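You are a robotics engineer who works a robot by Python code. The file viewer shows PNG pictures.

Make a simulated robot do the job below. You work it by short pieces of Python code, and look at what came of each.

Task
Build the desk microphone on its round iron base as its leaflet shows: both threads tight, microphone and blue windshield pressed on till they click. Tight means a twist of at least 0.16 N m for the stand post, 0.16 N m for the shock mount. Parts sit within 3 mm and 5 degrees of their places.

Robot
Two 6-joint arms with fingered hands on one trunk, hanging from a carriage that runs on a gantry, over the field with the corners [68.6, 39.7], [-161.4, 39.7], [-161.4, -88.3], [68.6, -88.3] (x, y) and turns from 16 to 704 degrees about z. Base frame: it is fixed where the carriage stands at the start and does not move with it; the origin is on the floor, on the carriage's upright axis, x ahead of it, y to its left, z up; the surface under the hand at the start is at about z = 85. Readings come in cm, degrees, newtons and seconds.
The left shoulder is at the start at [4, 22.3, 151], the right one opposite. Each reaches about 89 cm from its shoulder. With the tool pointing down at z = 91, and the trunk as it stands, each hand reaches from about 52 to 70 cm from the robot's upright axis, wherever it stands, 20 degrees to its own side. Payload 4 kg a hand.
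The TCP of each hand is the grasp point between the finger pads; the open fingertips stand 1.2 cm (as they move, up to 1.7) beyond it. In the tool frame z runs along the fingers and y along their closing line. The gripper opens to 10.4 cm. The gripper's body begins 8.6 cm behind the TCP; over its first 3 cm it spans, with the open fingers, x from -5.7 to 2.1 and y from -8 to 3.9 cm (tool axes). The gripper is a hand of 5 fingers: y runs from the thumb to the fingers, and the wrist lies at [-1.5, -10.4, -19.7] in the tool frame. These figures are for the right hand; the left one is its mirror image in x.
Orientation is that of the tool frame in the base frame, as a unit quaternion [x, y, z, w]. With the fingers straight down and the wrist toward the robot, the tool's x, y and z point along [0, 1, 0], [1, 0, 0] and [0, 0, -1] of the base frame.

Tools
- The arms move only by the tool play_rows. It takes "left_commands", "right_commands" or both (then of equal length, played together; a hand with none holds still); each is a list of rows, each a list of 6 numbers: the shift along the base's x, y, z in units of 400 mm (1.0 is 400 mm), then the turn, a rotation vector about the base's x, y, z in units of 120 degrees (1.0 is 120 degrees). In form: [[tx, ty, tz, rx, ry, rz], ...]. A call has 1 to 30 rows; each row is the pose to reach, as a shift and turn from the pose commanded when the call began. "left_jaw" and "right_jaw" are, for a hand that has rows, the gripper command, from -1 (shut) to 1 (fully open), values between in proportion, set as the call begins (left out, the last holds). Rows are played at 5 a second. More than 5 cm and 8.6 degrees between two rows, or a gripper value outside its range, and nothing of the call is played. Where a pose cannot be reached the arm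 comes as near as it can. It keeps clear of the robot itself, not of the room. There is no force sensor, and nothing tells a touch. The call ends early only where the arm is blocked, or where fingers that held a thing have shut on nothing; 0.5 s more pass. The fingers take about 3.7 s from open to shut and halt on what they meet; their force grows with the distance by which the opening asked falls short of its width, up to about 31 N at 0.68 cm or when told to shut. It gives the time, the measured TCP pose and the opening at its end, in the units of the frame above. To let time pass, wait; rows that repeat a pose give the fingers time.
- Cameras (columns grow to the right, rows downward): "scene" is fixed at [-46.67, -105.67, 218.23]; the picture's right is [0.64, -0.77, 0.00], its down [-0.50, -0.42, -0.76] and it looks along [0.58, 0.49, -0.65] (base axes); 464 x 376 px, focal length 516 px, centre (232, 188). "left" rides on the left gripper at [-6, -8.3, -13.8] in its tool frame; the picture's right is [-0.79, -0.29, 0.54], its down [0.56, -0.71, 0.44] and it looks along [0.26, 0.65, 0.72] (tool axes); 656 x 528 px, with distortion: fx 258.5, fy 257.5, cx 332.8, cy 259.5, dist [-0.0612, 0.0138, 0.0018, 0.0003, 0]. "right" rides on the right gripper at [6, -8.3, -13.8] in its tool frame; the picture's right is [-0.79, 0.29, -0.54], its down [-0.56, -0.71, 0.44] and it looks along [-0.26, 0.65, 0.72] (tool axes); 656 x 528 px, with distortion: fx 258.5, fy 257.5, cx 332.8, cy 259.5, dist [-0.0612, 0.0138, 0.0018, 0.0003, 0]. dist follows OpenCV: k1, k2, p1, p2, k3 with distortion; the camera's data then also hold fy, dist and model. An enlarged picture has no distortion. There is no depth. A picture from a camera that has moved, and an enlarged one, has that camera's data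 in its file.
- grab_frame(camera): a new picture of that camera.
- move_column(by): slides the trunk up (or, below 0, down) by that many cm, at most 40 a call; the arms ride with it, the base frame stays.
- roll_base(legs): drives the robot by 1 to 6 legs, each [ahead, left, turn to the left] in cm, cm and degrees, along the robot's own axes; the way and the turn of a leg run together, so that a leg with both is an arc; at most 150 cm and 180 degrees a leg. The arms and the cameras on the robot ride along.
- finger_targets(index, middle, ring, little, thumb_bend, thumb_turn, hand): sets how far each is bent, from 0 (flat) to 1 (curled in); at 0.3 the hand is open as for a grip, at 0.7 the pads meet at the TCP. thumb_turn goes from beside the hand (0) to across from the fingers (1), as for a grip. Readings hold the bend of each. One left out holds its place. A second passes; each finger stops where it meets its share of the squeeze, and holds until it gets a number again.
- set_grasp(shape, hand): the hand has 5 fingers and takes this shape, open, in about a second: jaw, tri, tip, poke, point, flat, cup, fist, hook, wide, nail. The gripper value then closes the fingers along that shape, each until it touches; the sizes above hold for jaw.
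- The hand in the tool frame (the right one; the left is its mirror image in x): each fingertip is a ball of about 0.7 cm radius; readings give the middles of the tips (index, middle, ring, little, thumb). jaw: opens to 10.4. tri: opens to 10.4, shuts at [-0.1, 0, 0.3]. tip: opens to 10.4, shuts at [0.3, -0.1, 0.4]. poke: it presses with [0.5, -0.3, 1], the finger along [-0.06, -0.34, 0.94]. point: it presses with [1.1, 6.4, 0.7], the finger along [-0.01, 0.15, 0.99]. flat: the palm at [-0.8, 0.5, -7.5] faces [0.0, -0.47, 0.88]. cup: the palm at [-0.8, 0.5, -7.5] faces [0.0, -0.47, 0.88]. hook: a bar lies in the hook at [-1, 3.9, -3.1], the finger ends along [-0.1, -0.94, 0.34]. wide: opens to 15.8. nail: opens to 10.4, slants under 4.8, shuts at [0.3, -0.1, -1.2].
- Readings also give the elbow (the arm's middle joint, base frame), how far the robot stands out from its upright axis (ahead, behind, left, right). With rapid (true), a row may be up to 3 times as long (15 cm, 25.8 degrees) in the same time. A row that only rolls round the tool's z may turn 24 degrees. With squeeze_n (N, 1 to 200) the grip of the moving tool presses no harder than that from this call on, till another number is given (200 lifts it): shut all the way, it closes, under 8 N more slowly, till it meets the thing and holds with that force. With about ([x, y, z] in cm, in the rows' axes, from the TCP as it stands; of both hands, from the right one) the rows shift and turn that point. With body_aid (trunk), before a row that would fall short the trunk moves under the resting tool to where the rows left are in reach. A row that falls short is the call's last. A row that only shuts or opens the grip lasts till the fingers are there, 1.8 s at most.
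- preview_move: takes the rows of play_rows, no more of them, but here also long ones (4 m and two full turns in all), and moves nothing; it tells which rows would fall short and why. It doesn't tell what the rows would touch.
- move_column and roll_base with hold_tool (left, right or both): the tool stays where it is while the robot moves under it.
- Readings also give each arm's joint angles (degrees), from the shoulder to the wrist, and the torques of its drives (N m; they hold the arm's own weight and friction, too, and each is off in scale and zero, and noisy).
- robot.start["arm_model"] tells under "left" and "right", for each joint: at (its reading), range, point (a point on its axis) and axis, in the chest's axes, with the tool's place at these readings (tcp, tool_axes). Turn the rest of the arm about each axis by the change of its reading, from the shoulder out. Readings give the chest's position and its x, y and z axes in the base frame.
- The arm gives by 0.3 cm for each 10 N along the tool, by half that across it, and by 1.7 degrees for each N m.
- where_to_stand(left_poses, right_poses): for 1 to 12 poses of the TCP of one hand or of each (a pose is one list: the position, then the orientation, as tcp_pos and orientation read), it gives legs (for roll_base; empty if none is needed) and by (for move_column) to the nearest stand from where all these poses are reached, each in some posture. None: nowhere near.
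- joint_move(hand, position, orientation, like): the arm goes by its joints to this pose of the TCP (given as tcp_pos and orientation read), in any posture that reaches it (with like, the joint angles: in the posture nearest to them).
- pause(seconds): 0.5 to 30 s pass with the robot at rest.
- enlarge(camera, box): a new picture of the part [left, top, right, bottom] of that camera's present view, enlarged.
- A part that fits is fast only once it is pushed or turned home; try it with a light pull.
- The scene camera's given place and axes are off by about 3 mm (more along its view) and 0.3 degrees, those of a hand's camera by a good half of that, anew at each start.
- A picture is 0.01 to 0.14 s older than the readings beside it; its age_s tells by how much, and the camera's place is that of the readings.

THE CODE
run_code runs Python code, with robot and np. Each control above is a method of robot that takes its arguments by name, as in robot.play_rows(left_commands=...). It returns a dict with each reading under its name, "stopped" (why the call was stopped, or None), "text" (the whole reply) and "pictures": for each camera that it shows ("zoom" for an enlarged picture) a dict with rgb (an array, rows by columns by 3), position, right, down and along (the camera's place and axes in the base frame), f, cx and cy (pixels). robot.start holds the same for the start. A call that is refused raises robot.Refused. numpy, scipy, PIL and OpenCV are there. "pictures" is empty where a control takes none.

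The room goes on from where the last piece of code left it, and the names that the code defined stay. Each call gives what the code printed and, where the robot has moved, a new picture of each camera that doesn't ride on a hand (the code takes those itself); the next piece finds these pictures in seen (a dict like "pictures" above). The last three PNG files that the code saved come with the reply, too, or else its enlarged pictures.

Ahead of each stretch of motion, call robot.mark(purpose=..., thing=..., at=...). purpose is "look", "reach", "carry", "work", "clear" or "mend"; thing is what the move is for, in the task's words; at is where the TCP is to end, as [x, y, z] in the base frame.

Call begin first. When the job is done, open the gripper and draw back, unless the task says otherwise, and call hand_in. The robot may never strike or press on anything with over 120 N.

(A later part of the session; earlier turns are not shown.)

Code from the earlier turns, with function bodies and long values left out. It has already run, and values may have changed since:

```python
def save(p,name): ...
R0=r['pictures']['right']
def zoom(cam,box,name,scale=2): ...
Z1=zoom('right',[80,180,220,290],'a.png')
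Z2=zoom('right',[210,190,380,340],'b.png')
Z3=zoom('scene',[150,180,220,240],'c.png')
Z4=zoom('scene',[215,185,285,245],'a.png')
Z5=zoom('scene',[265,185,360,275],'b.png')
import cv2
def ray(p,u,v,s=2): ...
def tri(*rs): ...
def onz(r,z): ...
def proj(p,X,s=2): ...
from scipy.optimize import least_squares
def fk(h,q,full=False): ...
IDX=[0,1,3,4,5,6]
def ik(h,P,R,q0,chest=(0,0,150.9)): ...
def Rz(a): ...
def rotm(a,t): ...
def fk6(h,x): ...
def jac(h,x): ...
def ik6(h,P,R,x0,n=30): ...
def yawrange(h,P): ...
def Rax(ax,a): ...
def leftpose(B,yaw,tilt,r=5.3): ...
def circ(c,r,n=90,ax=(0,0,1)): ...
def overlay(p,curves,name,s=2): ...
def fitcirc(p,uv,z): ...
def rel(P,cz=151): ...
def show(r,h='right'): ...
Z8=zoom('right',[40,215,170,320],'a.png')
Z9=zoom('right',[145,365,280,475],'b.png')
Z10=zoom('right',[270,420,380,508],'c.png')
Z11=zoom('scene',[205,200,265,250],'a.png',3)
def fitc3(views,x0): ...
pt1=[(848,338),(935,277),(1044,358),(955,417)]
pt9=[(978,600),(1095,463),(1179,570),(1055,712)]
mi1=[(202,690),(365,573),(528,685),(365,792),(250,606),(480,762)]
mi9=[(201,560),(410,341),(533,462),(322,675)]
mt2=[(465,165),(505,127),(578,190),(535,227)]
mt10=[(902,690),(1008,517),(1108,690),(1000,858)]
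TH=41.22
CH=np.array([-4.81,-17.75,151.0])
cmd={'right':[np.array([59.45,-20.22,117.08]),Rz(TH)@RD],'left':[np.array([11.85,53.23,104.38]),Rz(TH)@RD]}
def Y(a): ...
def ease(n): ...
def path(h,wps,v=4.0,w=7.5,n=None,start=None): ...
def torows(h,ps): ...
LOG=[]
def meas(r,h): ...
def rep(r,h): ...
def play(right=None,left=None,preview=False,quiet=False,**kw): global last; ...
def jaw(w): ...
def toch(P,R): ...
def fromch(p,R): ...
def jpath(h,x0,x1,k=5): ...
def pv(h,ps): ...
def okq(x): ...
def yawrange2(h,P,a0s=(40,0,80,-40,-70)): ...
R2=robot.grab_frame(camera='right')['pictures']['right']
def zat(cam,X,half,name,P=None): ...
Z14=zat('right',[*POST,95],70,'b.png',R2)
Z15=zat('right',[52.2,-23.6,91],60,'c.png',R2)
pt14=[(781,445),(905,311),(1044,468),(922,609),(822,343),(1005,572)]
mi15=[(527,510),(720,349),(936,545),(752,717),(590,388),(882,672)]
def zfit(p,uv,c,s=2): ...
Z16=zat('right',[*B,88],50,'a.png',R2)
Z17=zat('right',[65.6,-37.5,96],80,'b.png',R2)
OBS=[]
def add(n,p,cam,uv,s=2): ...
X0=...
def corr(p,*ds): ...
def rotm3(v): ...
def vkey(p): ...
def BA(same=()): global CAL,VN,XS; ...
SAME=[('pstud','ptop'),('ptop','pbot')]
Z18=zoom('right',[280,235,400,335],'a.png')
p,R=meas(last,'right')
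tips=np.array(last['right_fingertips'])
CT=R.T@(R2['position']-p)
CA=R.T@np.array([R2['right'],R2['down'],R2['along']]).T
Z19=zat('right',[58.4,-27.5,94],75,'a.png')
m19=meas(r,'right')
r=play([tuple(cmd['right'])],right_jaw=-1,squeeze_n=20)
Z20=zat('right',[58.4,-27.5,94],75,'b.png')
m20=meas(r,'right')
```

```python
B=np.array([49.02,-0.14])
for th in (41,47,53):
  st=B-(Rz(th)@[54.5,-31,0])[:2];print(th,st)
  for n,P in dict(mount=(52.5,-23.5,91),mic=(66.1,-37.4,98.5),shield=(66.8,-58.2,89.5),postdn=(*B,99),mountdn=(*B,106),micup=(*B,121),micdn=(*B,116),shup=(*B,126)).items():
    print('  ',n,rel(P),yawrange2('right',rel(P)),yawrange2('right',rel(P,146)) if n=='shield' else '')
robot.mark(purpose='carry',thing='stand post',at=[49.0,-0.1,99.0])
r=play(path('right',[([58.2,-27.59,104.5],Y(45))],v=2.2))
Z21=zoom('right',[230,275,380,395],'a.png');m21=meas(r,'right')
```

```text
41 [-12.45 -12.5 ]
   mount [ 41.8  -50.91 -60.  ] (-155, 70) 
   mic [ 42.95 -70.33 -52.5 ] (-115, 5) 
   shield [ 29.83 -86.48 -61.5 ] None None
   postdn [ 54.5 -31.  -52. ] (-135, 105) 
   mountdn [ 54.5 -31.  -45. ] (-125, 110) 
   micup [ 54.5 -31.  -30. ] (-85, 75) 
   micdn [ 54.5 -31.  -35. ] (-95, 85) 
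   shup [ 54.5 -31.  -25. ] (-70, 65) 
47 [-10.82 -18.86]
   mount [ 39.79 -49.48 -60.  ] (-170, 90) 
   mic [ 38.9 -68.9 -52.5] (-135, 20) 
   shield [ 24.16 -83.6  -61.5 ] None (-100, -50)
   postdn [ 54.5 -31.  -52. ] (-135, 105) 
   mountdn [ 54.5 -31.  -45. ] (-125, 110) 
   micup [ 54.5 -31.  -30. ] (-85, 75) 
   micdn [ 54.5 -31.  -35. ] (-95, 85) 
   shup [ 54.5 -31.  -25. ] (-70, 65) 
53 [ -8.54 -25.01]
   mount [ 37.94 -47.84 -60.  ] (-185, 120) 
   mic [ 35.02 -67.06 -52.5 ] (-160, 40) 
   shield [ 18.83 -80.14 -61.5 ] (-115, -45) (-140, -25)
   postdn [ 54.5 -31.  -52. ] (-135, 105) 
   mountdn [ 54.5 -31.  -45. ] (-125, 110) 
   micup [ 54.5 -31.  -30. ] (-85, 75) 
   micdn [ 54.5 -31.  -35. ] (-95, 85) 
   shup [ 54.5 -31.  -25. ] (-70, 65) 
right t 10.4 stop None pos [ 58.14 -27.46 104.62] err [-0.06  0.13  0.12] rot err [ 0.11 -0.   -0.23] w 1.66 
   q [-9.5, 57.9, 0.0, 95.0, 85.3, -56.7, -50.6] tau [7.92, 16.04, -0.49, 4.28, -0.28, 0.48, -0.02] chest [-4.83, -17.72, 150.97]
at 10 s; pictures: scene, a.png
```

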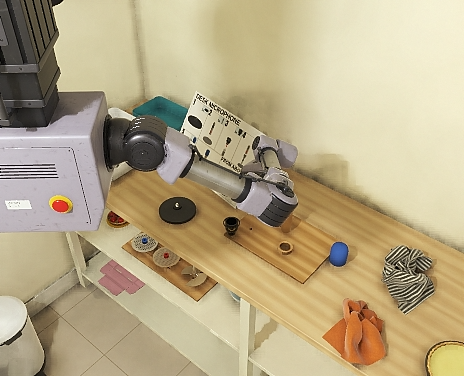

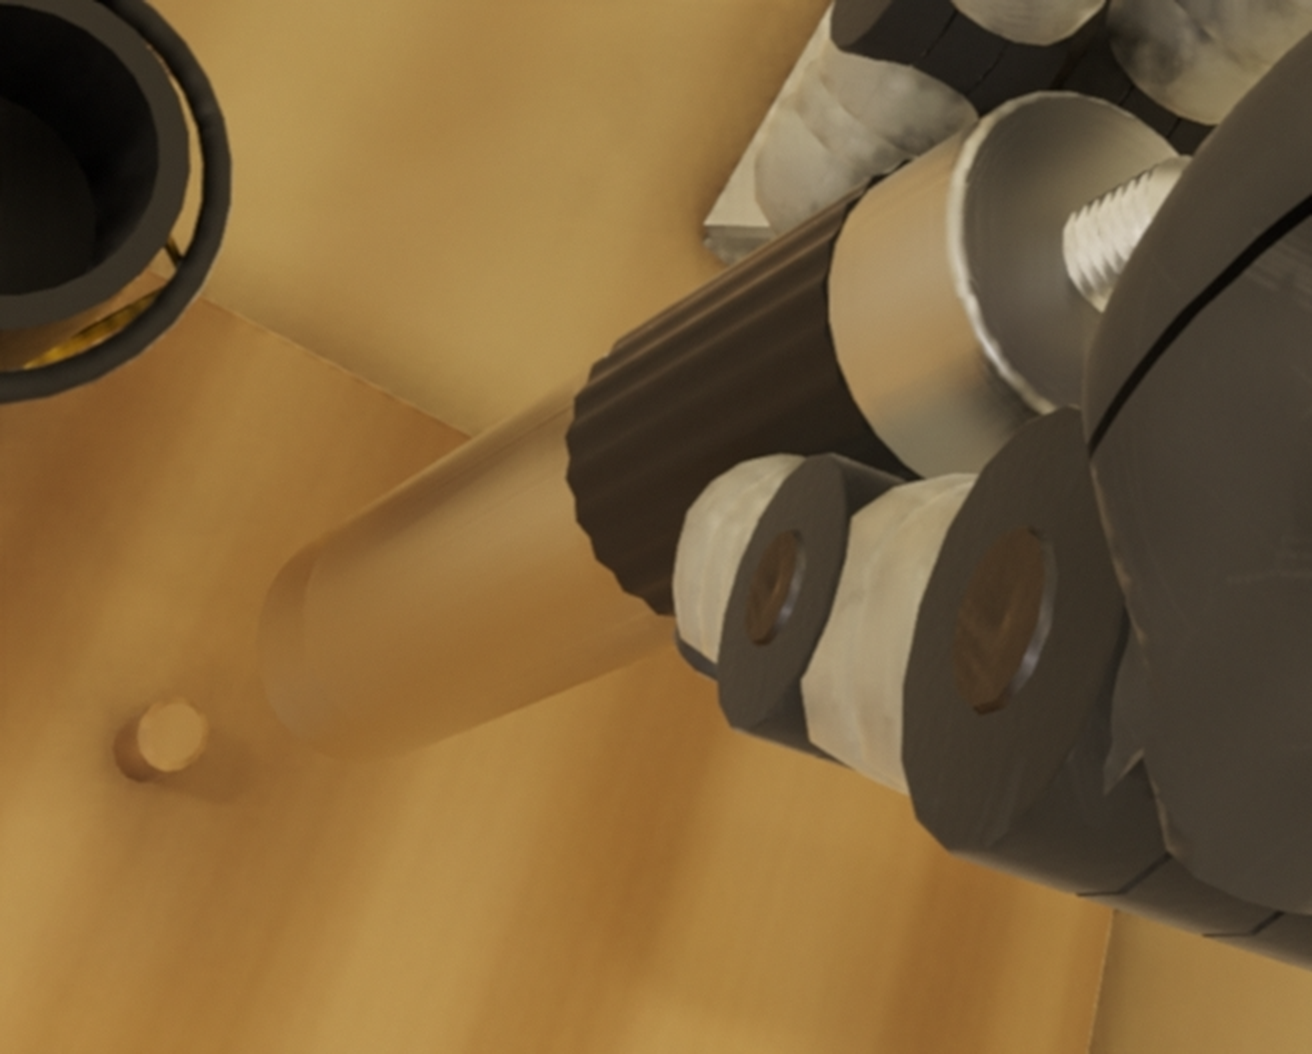

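```python
def roll_to(x,y,th):
    global TH,CH,last
    d=th-TH;g=Rz(-TH)@(np.array([x,y,CH[2]])-CH);a=Rz(-d/2)@g/np.sinc(np.radians(d/2)/np.pi)
    loc={h:toch(*cmd[h]) for h in cmd}
    r=robot.roll_base(legs=[[float(a[0]),float(a[1]),float(d)]]);last=r
    ax=np.array(r['chest axes'][0]);TH=float(np.degrees(np.arctan2(ax[1],ax[0])))
    CH=np.array([*(np.array(r['chest position'][:2])+r['robot x, y, heading'][:2])/2,CH[2]])
    for h in cmd: cmd[h]=list(fromch(*loc[h]));rep(r,h)
    print(TH,CH,r['robot x, y, heading']);return r
r=roll_to(-8.54,-25.0,53)
ps=path('right',[([*B,101.3],Y(95))],v=3.5,w=7)
print(pv('right',ps+[(np.array([*B,99.]),Y(a)) for a in range(95,-131,-15)]))
```

```text
right t 11.8 stop None pos [ 54.99 -21.89 104.42] err [-0.04 -0.05 -0.08] rot err [ 0.1   0.24 -0.22] w 1.66 
   q [-9.5, 57.8, 0.0, 95.0, 85.3, -56.7, -50.6] tau [7.31, 16.37, -0.15, 4.4, -0.14, 0.65, 0.02] chest [-8.7, -25.05, 151.01]
left t 11.8 stop None pos [ -6.84  47.77 104.38] err [-0.12 -0.15  0.  ] rot err [0.   0.   0.01] w 10.4 
   q [21.2, 20.6, 0.0, 77.8, 22.4, -62.8, -4.8] tau [16.22, 5.9, -0.31, 7.95, -0.83, 0.81, 0.03] chest [-8.7, -25.05, 151.01]
52.90092045840188 [ -8.66 -24.96 151.  ] [-8.63, -24.88, 53.4]
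every row is in reach
at 12 s; pictures: scene
```

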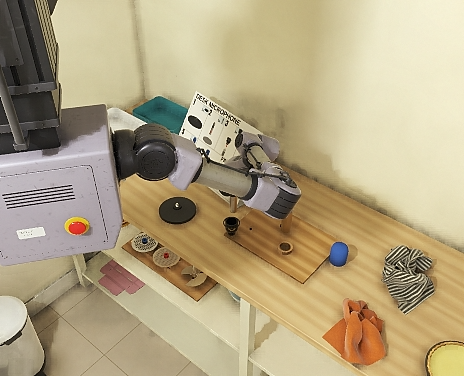

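```python
Z22=zat('right',[*B,88.5],45,'a.png')
r=play(ps)
Z23=zoom('right',[215,275,365,395],'b.png');m23=meas(r,'right')
Z24=zat('right',[*B,90],40,'c.png')
```

```text
right t 14.1 stop None pos [ 48.74  -0.22 101.16] err [-0.28 -0.08 -0.14] rot err [-0.07  0.36 -0.26] w 1.69 
   q [38.5, 14.4, 0.0, 52.0, 47.8, -99.4, -99.9] tau [18.36, 4.95, -0.17, 8.01, 0.09, -0.08, 0.08] chest [-8.71, -25.08, 151.01]
at 14 s; pictures: scene, a.png, b.png, c.png
```

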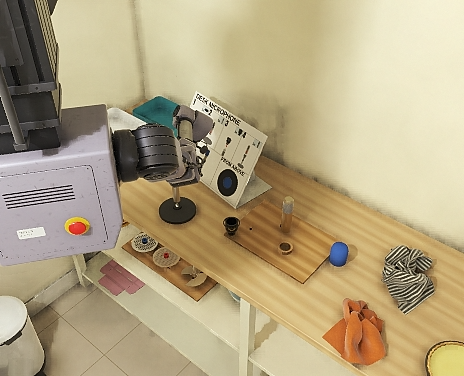

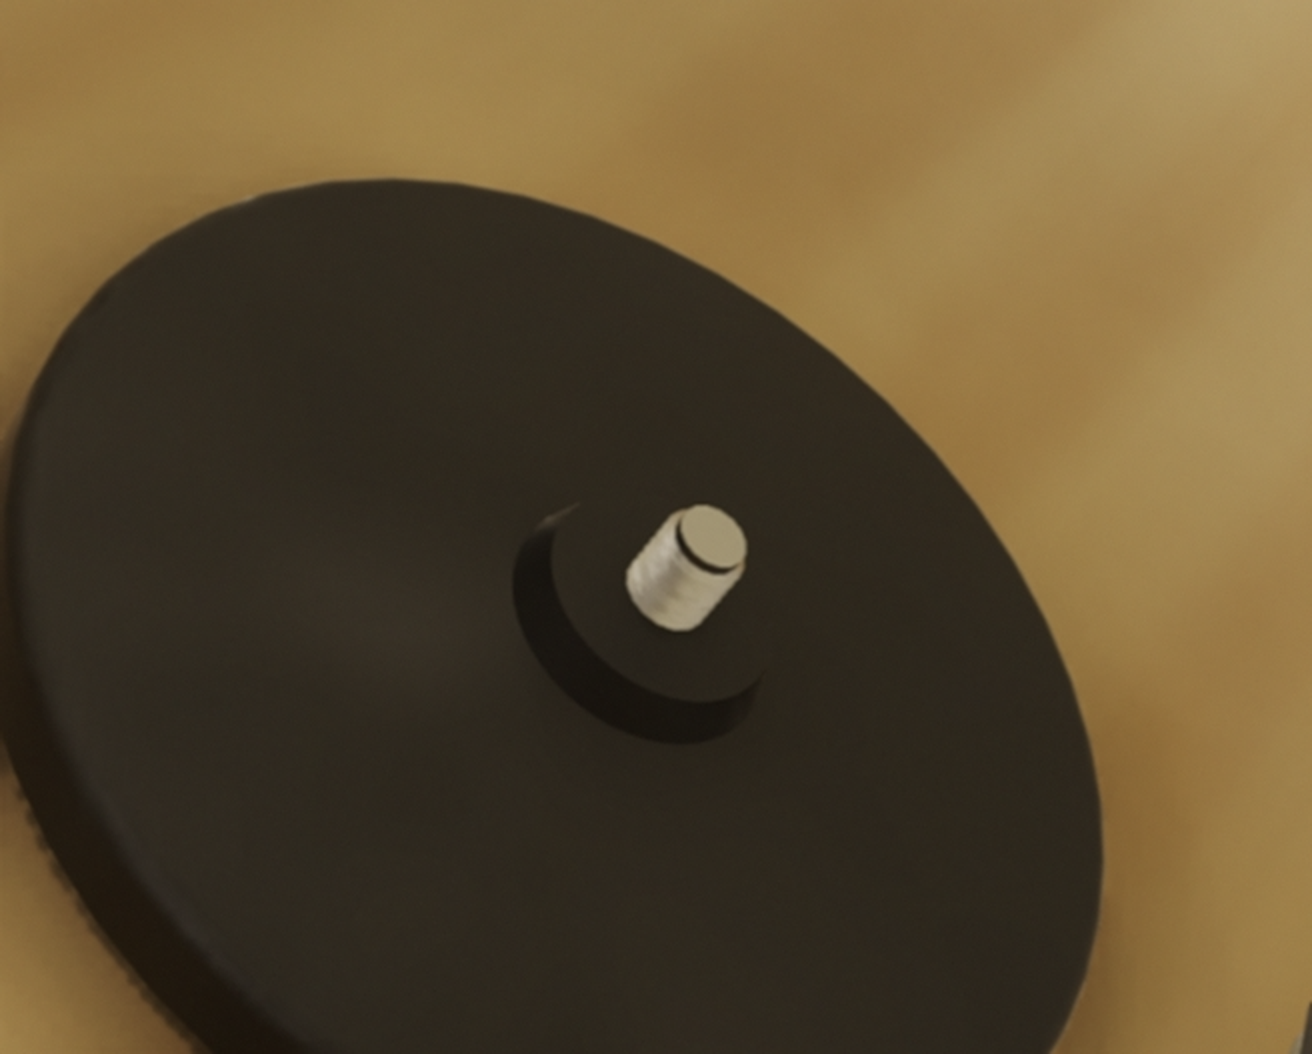

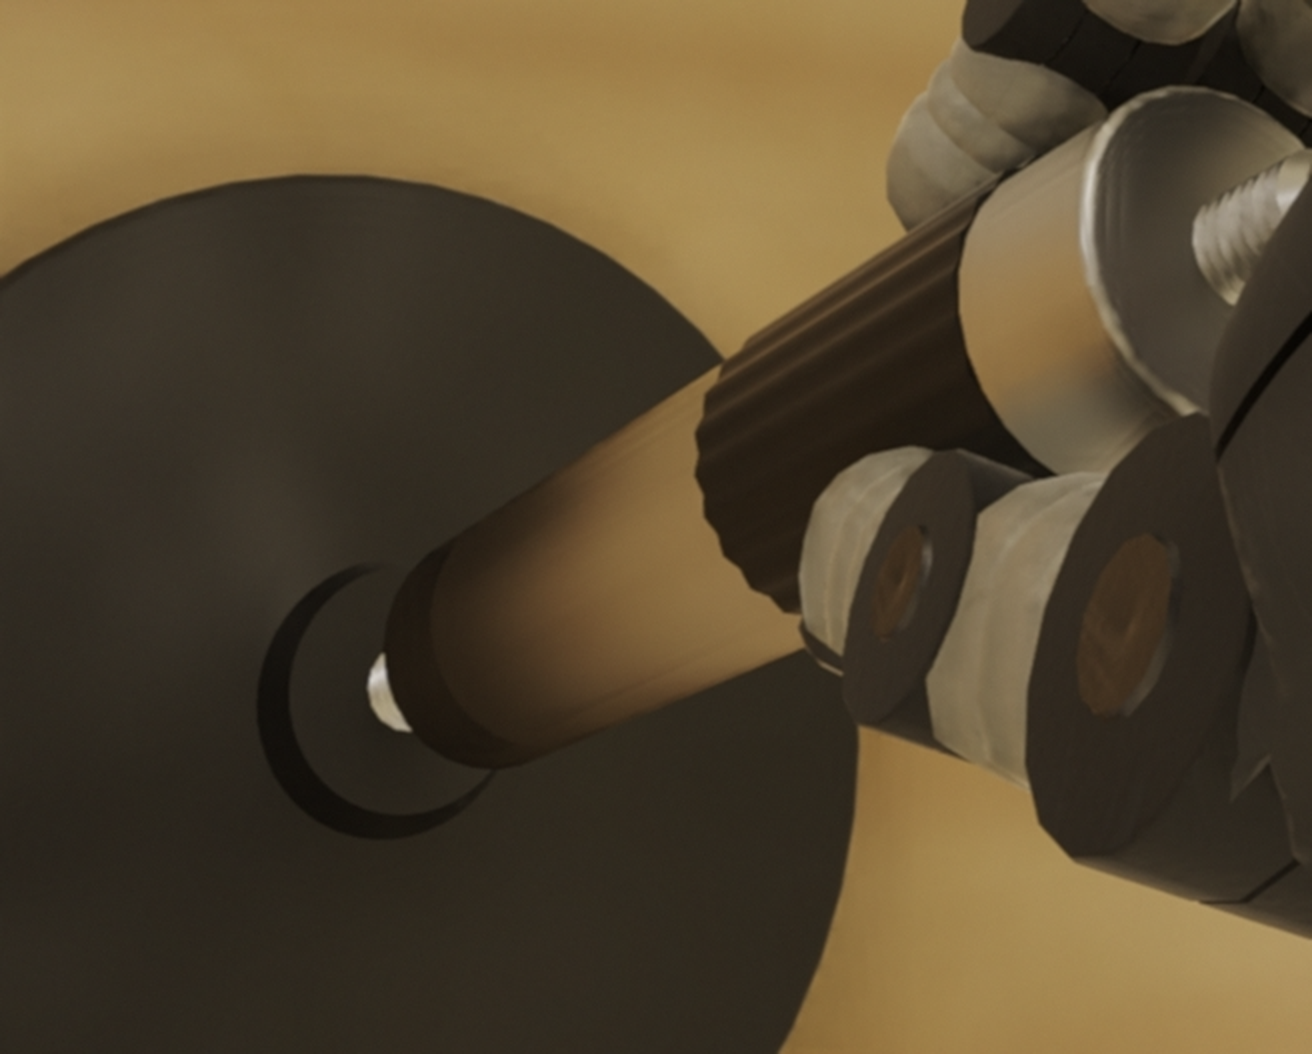

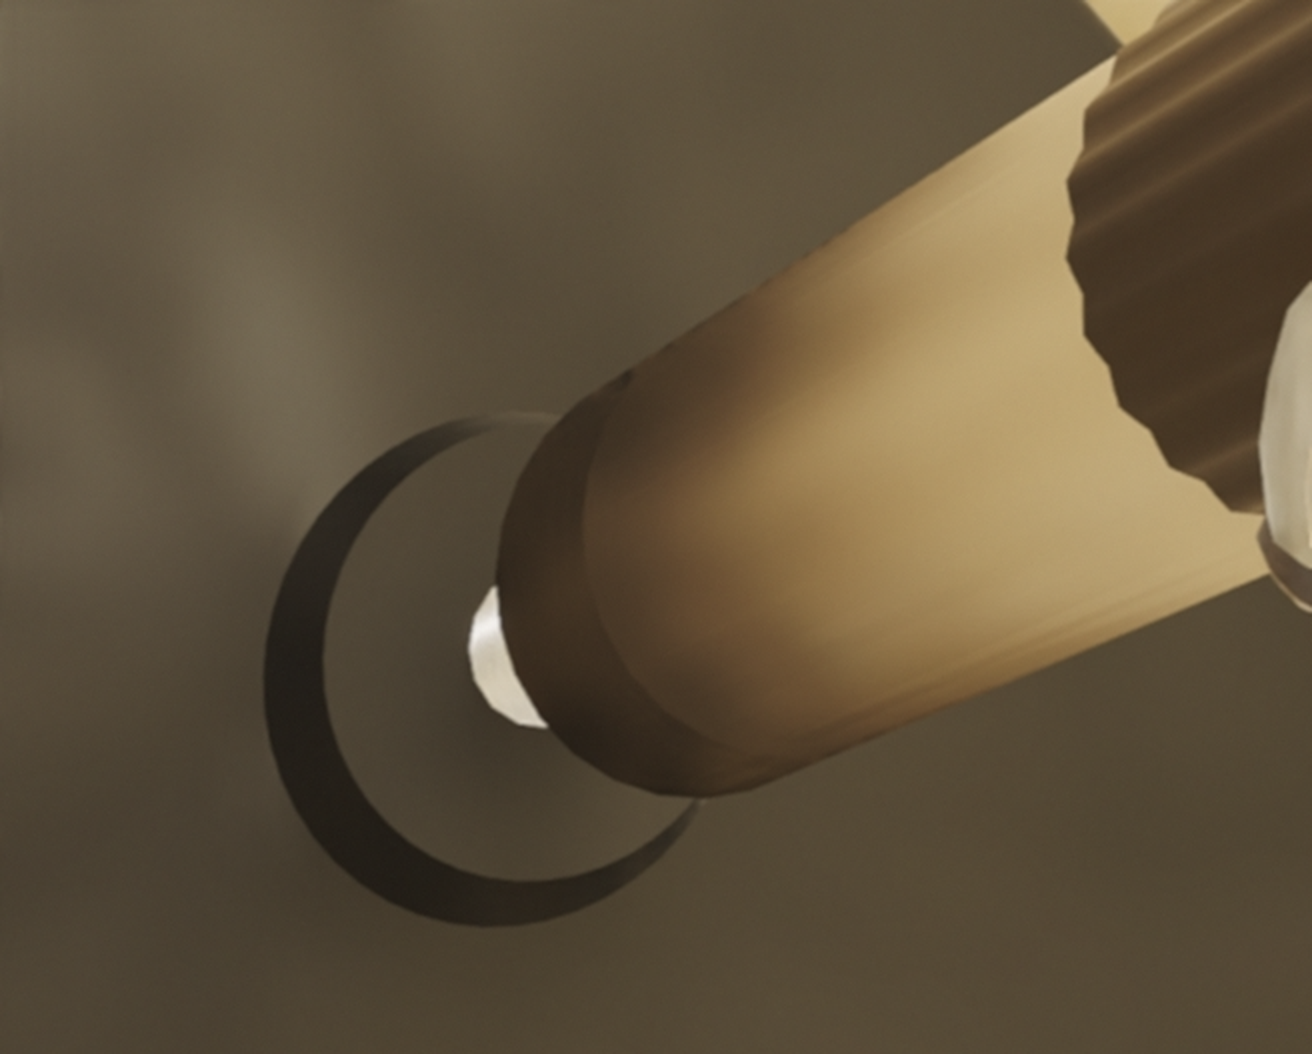

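```python
add('bstud',Z22,'right',(713,537))
boss24=[(500,416),(420,455),(352,545),(324,655),(350,770),(420,850),(520,881),(610,868)]
add('boss',Z24,'right',boss24);add('boss',Z8,'right',[(574,485),(705,392),(823,468),(690,561)]);add('boss',Z16,'right',[(598,520),(625,585),(680,636),(750,654),(795,635)]);add('boss',Z22,'right',[(552,550),(575,622),(630,678),(700,702),(755,685)])
X0['boss']=[49,-.1,88,1.42]
add('pbot',Z19,'right',[(255,642),(207,740),(235,820),(320,858)]);add('ptop',Z19,'right',[(1000,198),(925,222),(886,320),(910,440),(975,520)])
add('ppeg',Z21,'right',(172,735));X0['ppeg']=[58.4,-27.5,87.2]
SAME+=[('boss','bstud'),('ppeg','pbot')]
BA(SAME)
def cz(p,cam='right'):
    return corr(p,CAL[cam]) if cam=='scene' else corr(p,VN.get(vkey(p),np.zeros(6)),CAL[cam])
zb=XS['pbot'][2]+cz(Z24)['position'][2]-cz(Z19)['position'][2]
pb24=[(590,397),(530,465),(498,570),(515,665),(570,745),(640,788),(705,798)]
print(zb,fitcirc(cz(Z24),pb24,zb),fitcirc(cz(Z23),[(1185,86),(1118,112),(1080,210),(1100,320),(1160,400),(1270,118)],zb+XS['ptop'][2]-XS['pbot'][2]))
Z25=zat('scene',[*B,92],25,'a.png')
```

```text
cost 62.703563003829096 117
pstud [ 58.43 -27.53 100.42] [0.06 0.06 0.19]
peg [ 66.39 -35.09  87.38] [0.1  0.08 0.23]
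bstud [49.08 -0.17 89.34] [0.08 0.09 0.22]
leaf [ 64.25 -15.16  86.34] [0.11 0.12 0.27]
ringc [ 58.16 -42.51  87.75] [0.1  0.08 0.24]
ptop [ 58.43 -27.52  99.27   1.24] [0.06 0.06 0.19 0.01]
mtop [ 52.56 -23.45  92.11   1.85] [0.06 0.06 0.2  0.01]
mic [ 66.09 -37.37 101.35   1.31] [0.09 0.08 0.2  0.01]
pbot [ 58.44 -27.51  86.32   1.24] [0.07 0.07 0.22 0.01]
boss [49.08 -0.17 88.17  1.43] [0.08 0.09 0.22 0.01]
ppeg [ 58.44 -27.51  87.62] [0.07 0.07 0.38]
right [ 0.02 -0.29  0.13  0.06  0.03 -0.23] [0.11 0.09 0.13 0.1  0.09 0.1 ]
scene [ 0.02  0.05  0.55 -0.06  0.21  0.14] [0.27 0.27 0.42 0.09 0.09 0.12]
left [-0.  0.  0. -0. -0. -0.] [0.18 0.18 0.18 0.18 0.18 0.18]
[ 38.46 -38.27 130.97] [-0.01  0.02  0.03  0.02  0.04  0.  ]
[ 49.33 -21.24 130.88] [ 0.07 -0.05  0.02 -0.07  0.04 -0.03]
[ 50.28 -31.03 118.32] [-0.04 -0.02 -0.01  0.04 -0.06 -0.01]
[ 51.69 -35.44 118.49] [ 0.  0. -0. -0.  0. -0.]
[ 51.7  -35.41 110.34] [ 0.02  0.02 -0.01  0.01 -0.    0.03]
[ 51.73 -35.66 116.88] [-0.05 -0.03 -0.04  0.04 -0.01 -0.06]
[ 52.85  -9.88 115.07] [ 0.01  0.02  0.03 -0.01  0.01 -0.01]
91.01567289198141 (array([49.16, -0.2 ,  1.25]), np.float64(0.009595939104860784)) (array([48.98, -0.01,  1.25]), np.float64(0.01894899198871336))
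at 14 s; pictures: a.png
```

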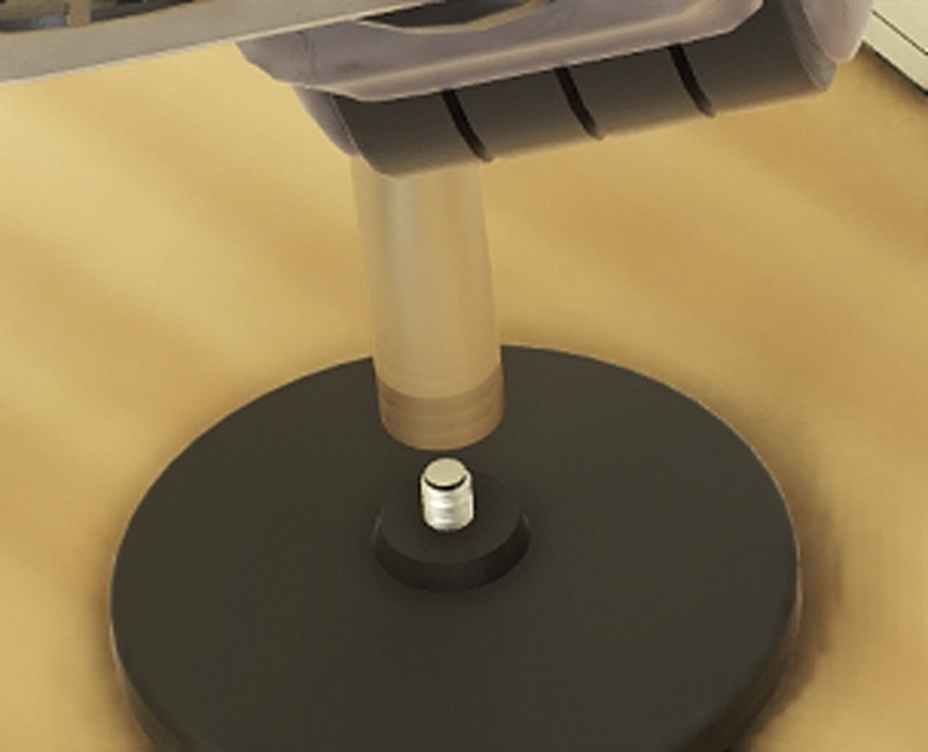

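```python
print('scene',fitcirc(cz(Z25,'scene'),[(379,405),(395,435),(440,450),(485,437),(504,405)],zb),onz(ray(cz(Z25,'scene'),446,470),XS['bstud'][2]))
for Z,(p,R) in [(R0,meas(robot.start,'right')),(R2,meas(LOG[0][0],'right')),(Z19,m19),(Z20,m20),(Z21,m21),(Z23,m23)]:
    print(R.T@(Z['position']-p),(R.T@np.array([Z['right'],Z['down'],Z['along']]).T).round(4).ravel().tolist())
for rr,c in LOG:
    q=np.array(rr['right_joint angles'])[IDX];p,R=fk6('right',q)[:2];A=np.array(rr['chest axes']).T
    print(A@p+rr['chest position']-c['right'][0],np.array(rr['right_tcp_pos'])-c['right'][0])
```

```text
scene (array([49.16, -0.14,  1.25]), np.float64(0.04591150111992515)) [49.13 -0.12 89.34]
[  5.87  -8.14 -13.89] [-0.789, -0.5585, -0.2559, 0.2904, -0.7061, 0.6458, -0.5415, 0.4353, 0.7193]
[  5.95  -8.4  -13.77] [-0.7897, -0.5571, -0.257, 0.2879, -0.7064, 0.6466, -0.5418, 0.4367, 0.7183]
[  5.91  -8.34 -13.79] [-0.7888, -0.5594, -0.2546, 0.2912, -0.7048, 0.6468, -0.5413, 0.4361, 0.719]
[  5.91  -8.33 -13.79] [-0.7888, -0.5593, -0.2547, 0.2911, -0.7049, 0.6468, -0.5413, 0.4361, 0.719]
[  5.88  -8.38 -13.89] [-0.7889, -0.5589, -0.2556, 0.2889, -0.7043, 0.6486, -0.5425, 0.4378, 0.717]
[  6.02  -8.58 -13.92] [-0.7882, -0.5588, -0.2579, 0.2886, -0.7057, 0.647, -0.5436, 0.4356, 0.7174]
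[-0.02  0.07 -0.  ] [0.18 0.05 0.14]
[-0.08  0.19  0.09] [-0.02  0.14  0.18]
[-0.08  0.16  0.08] [-0.05  0.13  0.14]
[-0.05  0.16  0.01] [-0.06  0.13  0.12]
[-0.29 -0.04 -0.14] [-0.28 -0.08 -0.14]
at 14 s; pictures: none, as the robot has not moved
```

```python
Rt=rotm3([0.6,0.55,0])@Y(95)
P0=cmd['right'][0]+[0.05,-0.09,0]
r=play(path('right',[(P0+[0,0,-0.9],Rt),(P0+[0,0,-2.15],Rt)],v=0.5))
Z26=zat('right',[*B,90],40,'a.png');Z27=zat('scene',[*B,92],25,'b.png');Z28=zoom('right',[215,275,365,395],'c.png')
```

```text
right t 15.6 stop None pos [49.09 -0.18 99.57] err [0.02 0.05 0.42] rot err [-0.17  0.09 -0.41] w 1.74 
   q [41.0, 14.2, 0.0, 44.1, 47.3, -95.9, -104.2] tau [16.53, 3.98, -0.26, 6.1, -0.28, 0.05, -0.04] chest [-8.68, -25.06, 151.03]
at 16 s; pictures: scene, a.png, b.png, c.png
```

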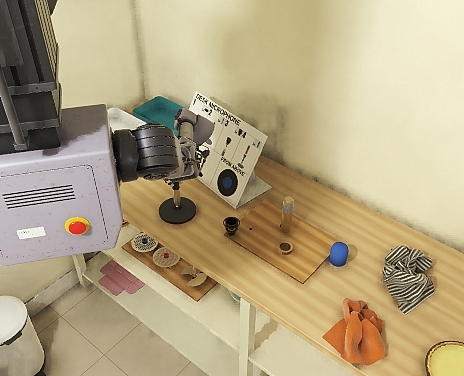

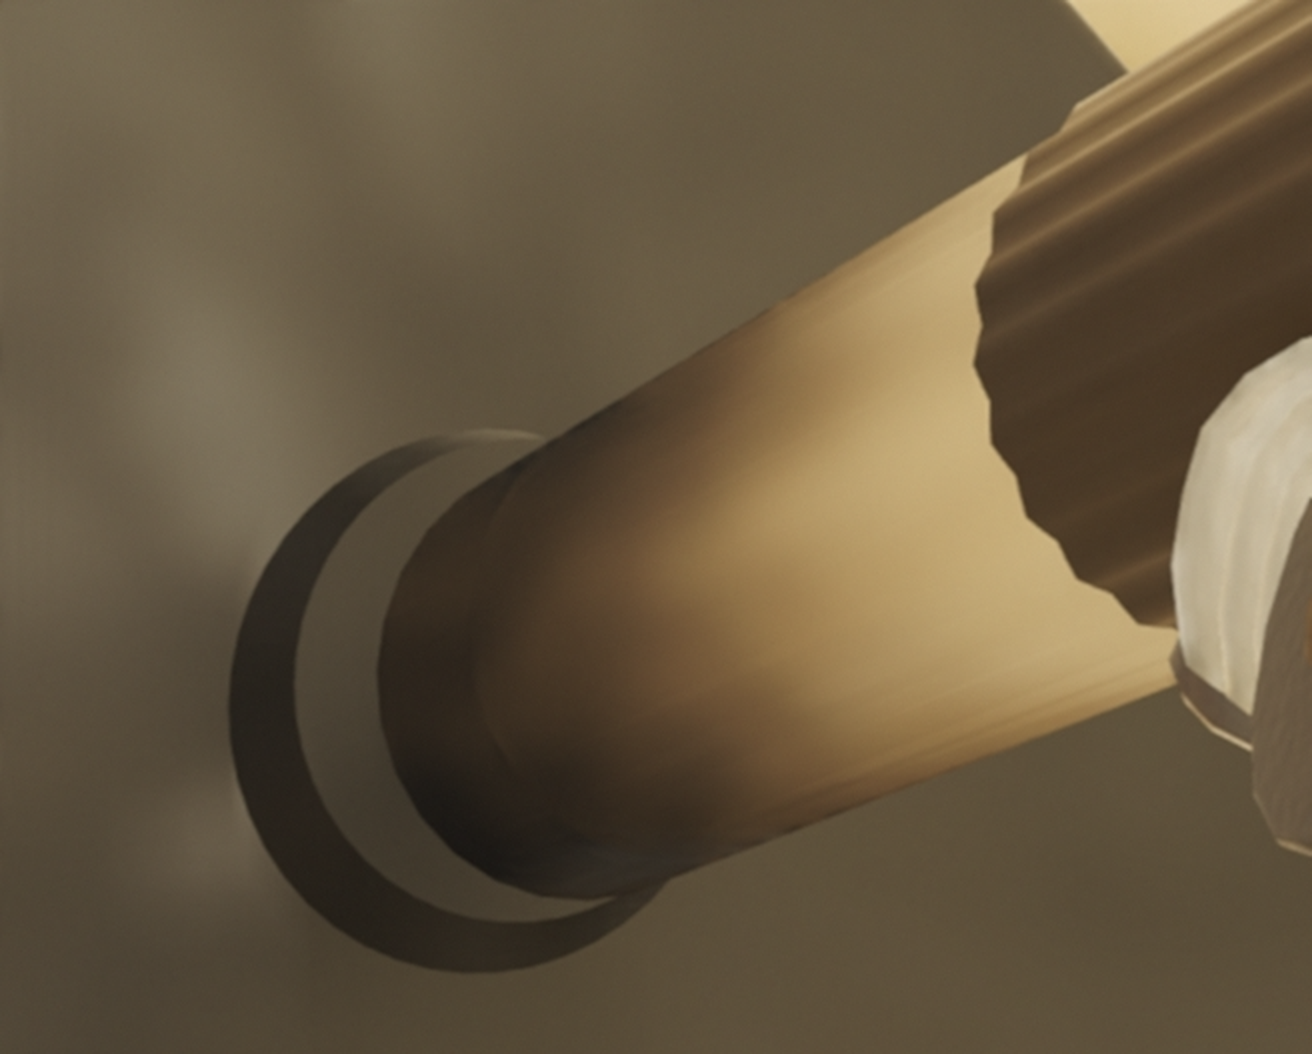

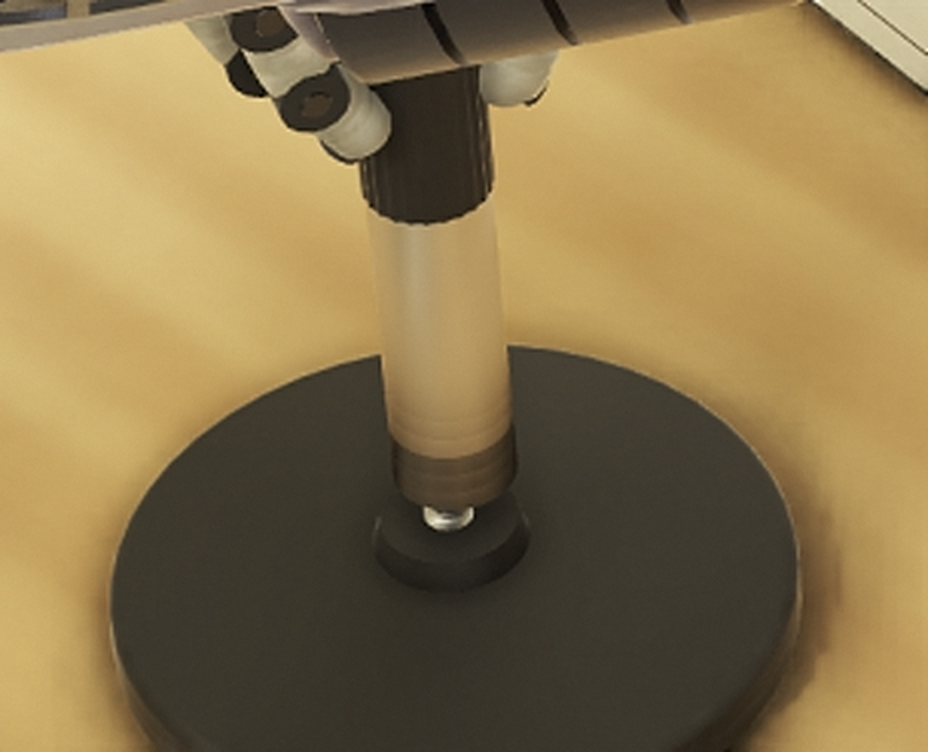

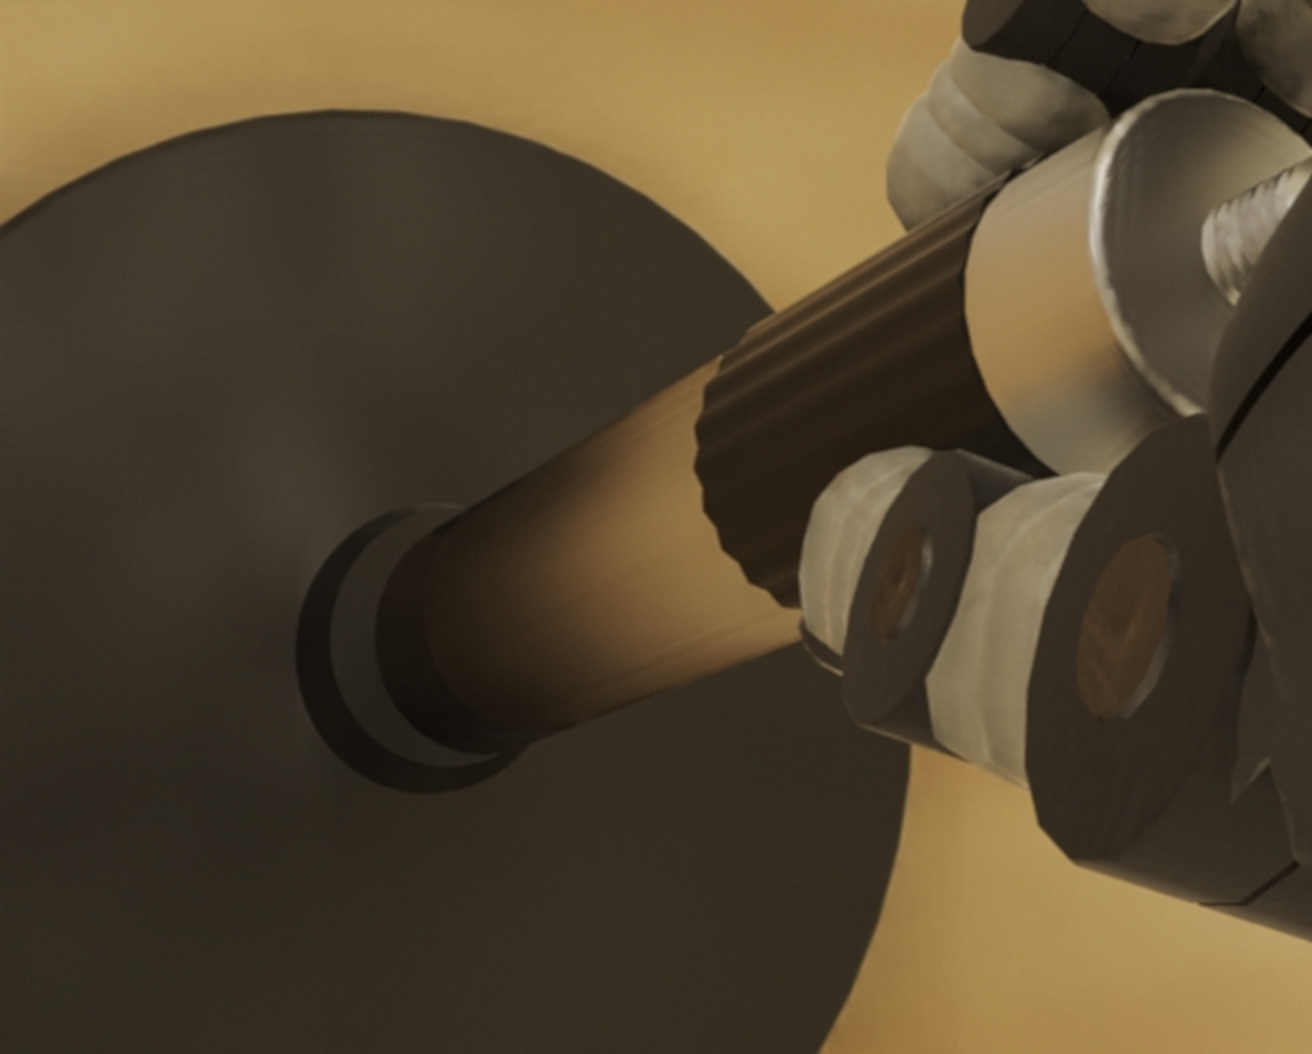

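```python
boss26=[(470,442),(390,478),(322,570),(294,680),(322,800),(400,888),(510,922),(585,910)]
def anchor(p,uv,X):
    q=dict(cz(p));c=fitcirc(q,uv,X[2])[0];q['position']=q['position']+np.r_[X[:2]-c[:2],0];print('anchor',c,X);return q
q=anchor(Z26,boss26,XS['boss'])
pb26=[(470,493),(405,565),(378,670),(395,765),(450,845),(520,888),(590,899)]
def sc(p):
    s=dict(cz(p,'scene'));s['position']=s['position']+XS['bstud']-onz(ray(cz(Z25,'scene'),446,470),XS['bstud'][2]);return s
ps27=[(393,468),(408,496),(455,511),(500,497),(518,466)]
for z in (89.0,89.2,89.4): print(z,fitcirc(q,pb26,z),fitcirc(sc(Z27),ps27,z))
print(fitc3([(q,pb26,2),(sc(Z27),ps27,2)],[49,0,89.3,1.25]))
q2=dict(cz(Z28));q2['position']=q['position']
print(fitcirc(q2,[(1195,89),(1127,113),(1089,210),(1108,320),(1168,400),(1280,122)],102.3),q['position']-cz(Z24)['position'])
```

```text
anchor [49.15 -0.25  1.42] [49.08 -0.17 88.17  1.43]
89.0 (array([49.24, -0.12,  1.26]), np.float64(0.008649714146825804)) (array([49.5 , -0.03,  1.26]), np.float64(0.033628926859385455))
89.2 (array([49.27, -0.2 ,  1.25]), np.float64(0.008578492523710013)) (array([49.35, -0.19,  1.25]), np.float64(0.033576722353382715))
89.4 (array([49.3 , -0.28,  1.24]), np.float64(0.008507270915669052)) (array([49.2 , -0.35,  1.25]), np.float64(0.03352451787015709))
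(array([49.29, -0.24, 89.27,  1.24]), np.float64(0.036))
(array([49.37,  0.  ,  1.25]), np.float64(0.01913561770533012)) [ 0.37 -0.08 -1.8 ]
at 16 s; pictures: none, as the robot has not moved
```

```python
P1=cmd['right'][0].copy();dx=np.array([-0.2,0.05,0])
r=play([(P1+[0,0,.35],Rt),(P1+dx*.5+[0,0,.65],Rt),(P1+dx+[0,0,.65],Rt),(P1+dx+[0,0,.45],Rt),(P1+dx+[0,0,.2],Rt),(P1+dx,Rt)])
Z26=zoom('right',[225,305,305,369],'a.png');Z27=zat('scene',[*B,92],25,'b.png');Z28=zoom('right',[215,275,365,395],'c.png')
```

```text
right t 17.2 stop None pos [48.92 -0.31 99.2 ] err [ 0.05 -0.13  0.05] rot err [-0.32  0.13 -0.36] w 1.7 
   q [40.4, 14.0, 0.0, 44.6, 47.2, -95.8, -104.0] tau [19.17, 5.35, -0.09, 7.7, 0.12, -0.23, 0.07] chest [-8.71, -25.07, 151.01]
at 17 s; pictures: scene, a.png, b.png, c.png
```

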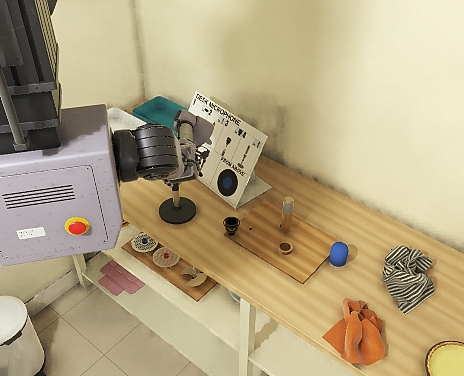

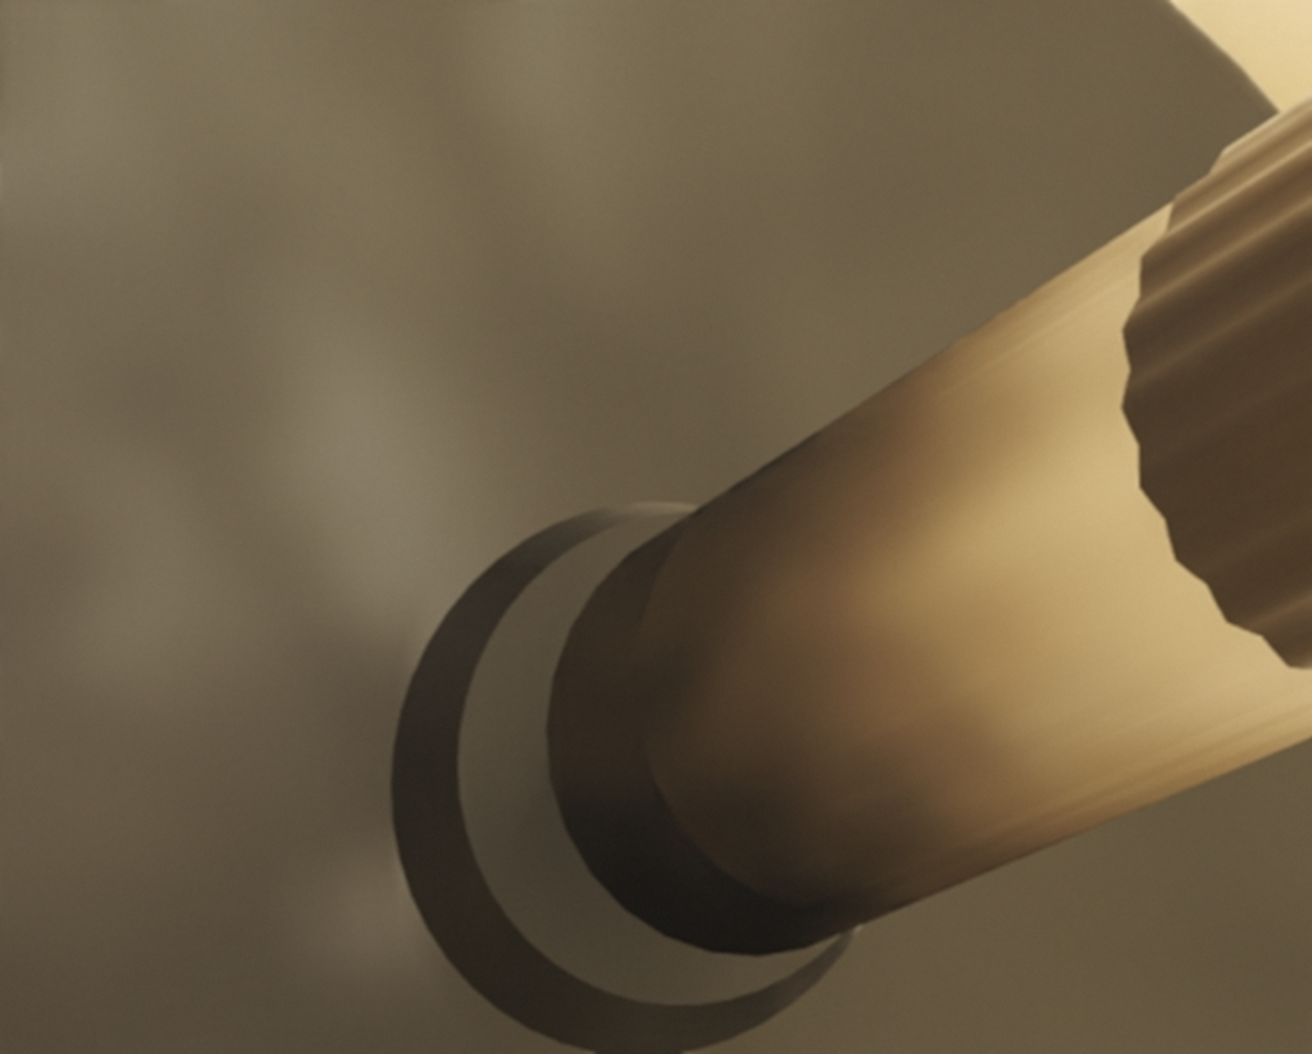

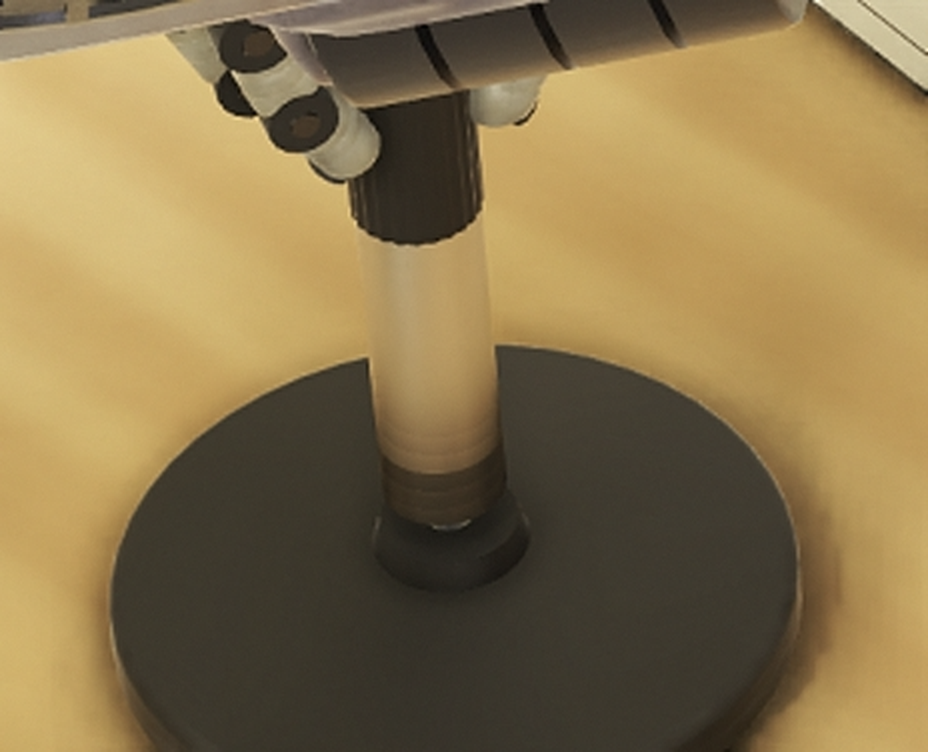

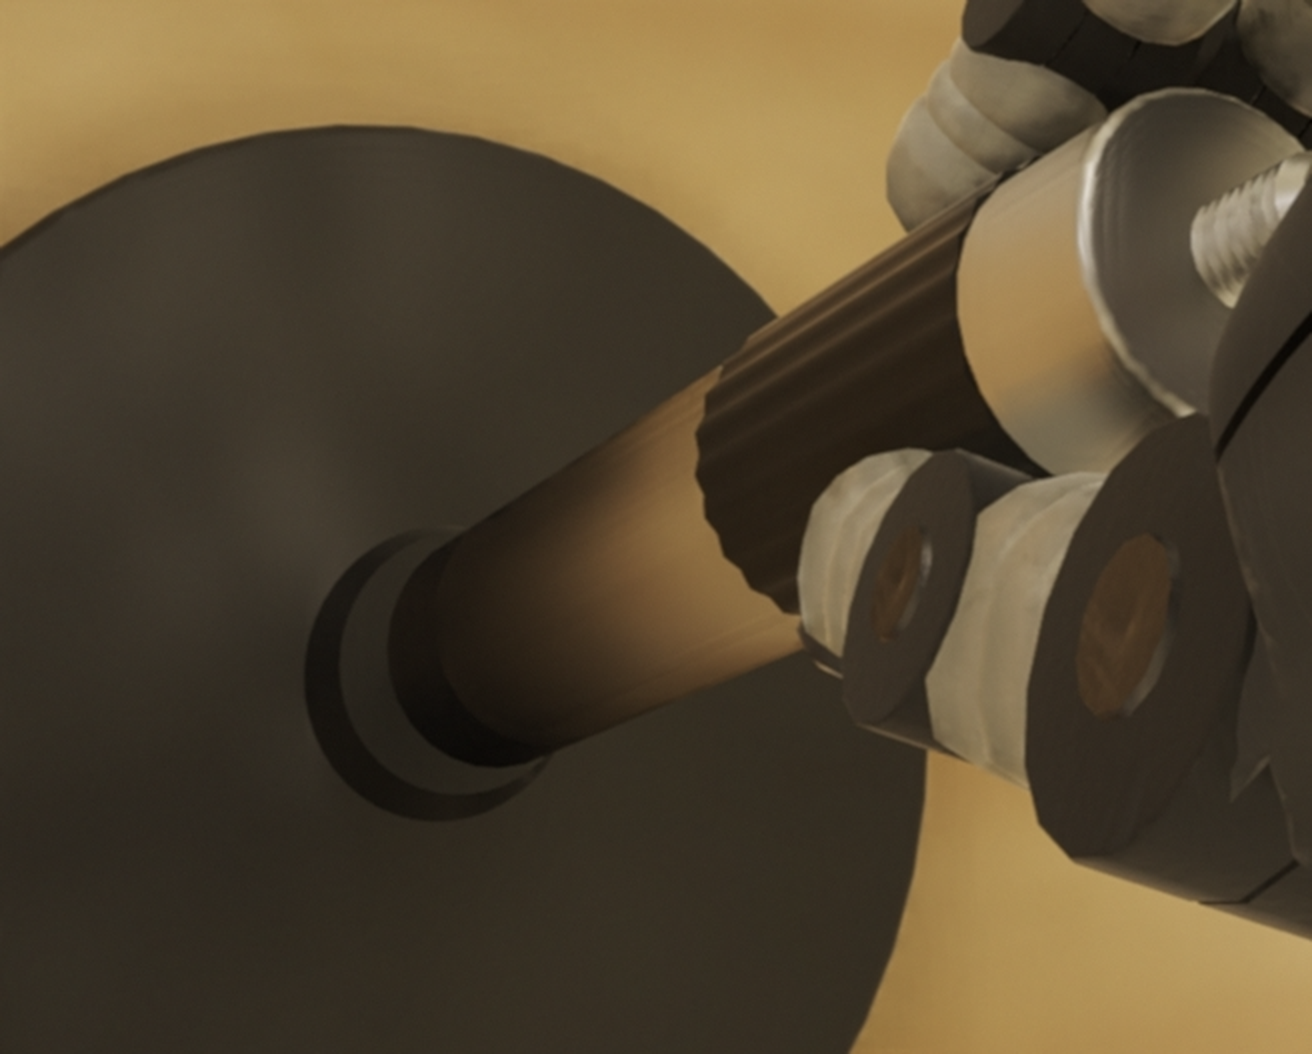

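```python
P1=cmd['right'][0].copy()
r=play([(P1+[0,0,-k],Rt) for k in (.2,.45,.7)])
Z26=zoom('right',[225,310,305,374],'a.png');Z27=zat('scene',[*B,92],25,'b.png');Z28=zoom('right',[215,275,365,395],'c.png')
```

```text
right t 18.0 stop None pos [48.83 -0.21 98.81] err [-0.04 -0.03  0.36] rot err [-0.32  0.13 -0.36] w 1.76 
   q [41.2, 13.9, 0.0, 42.7, 46.9, -94.9, -105.0] tau [16.0, 3.1, 0.01, 6.33, -0.28, 1.32, -0.25] chest [-8.69, -25.1, 151.04]
at 18 s; pictures: scene, a.png, b.png, c.png
```

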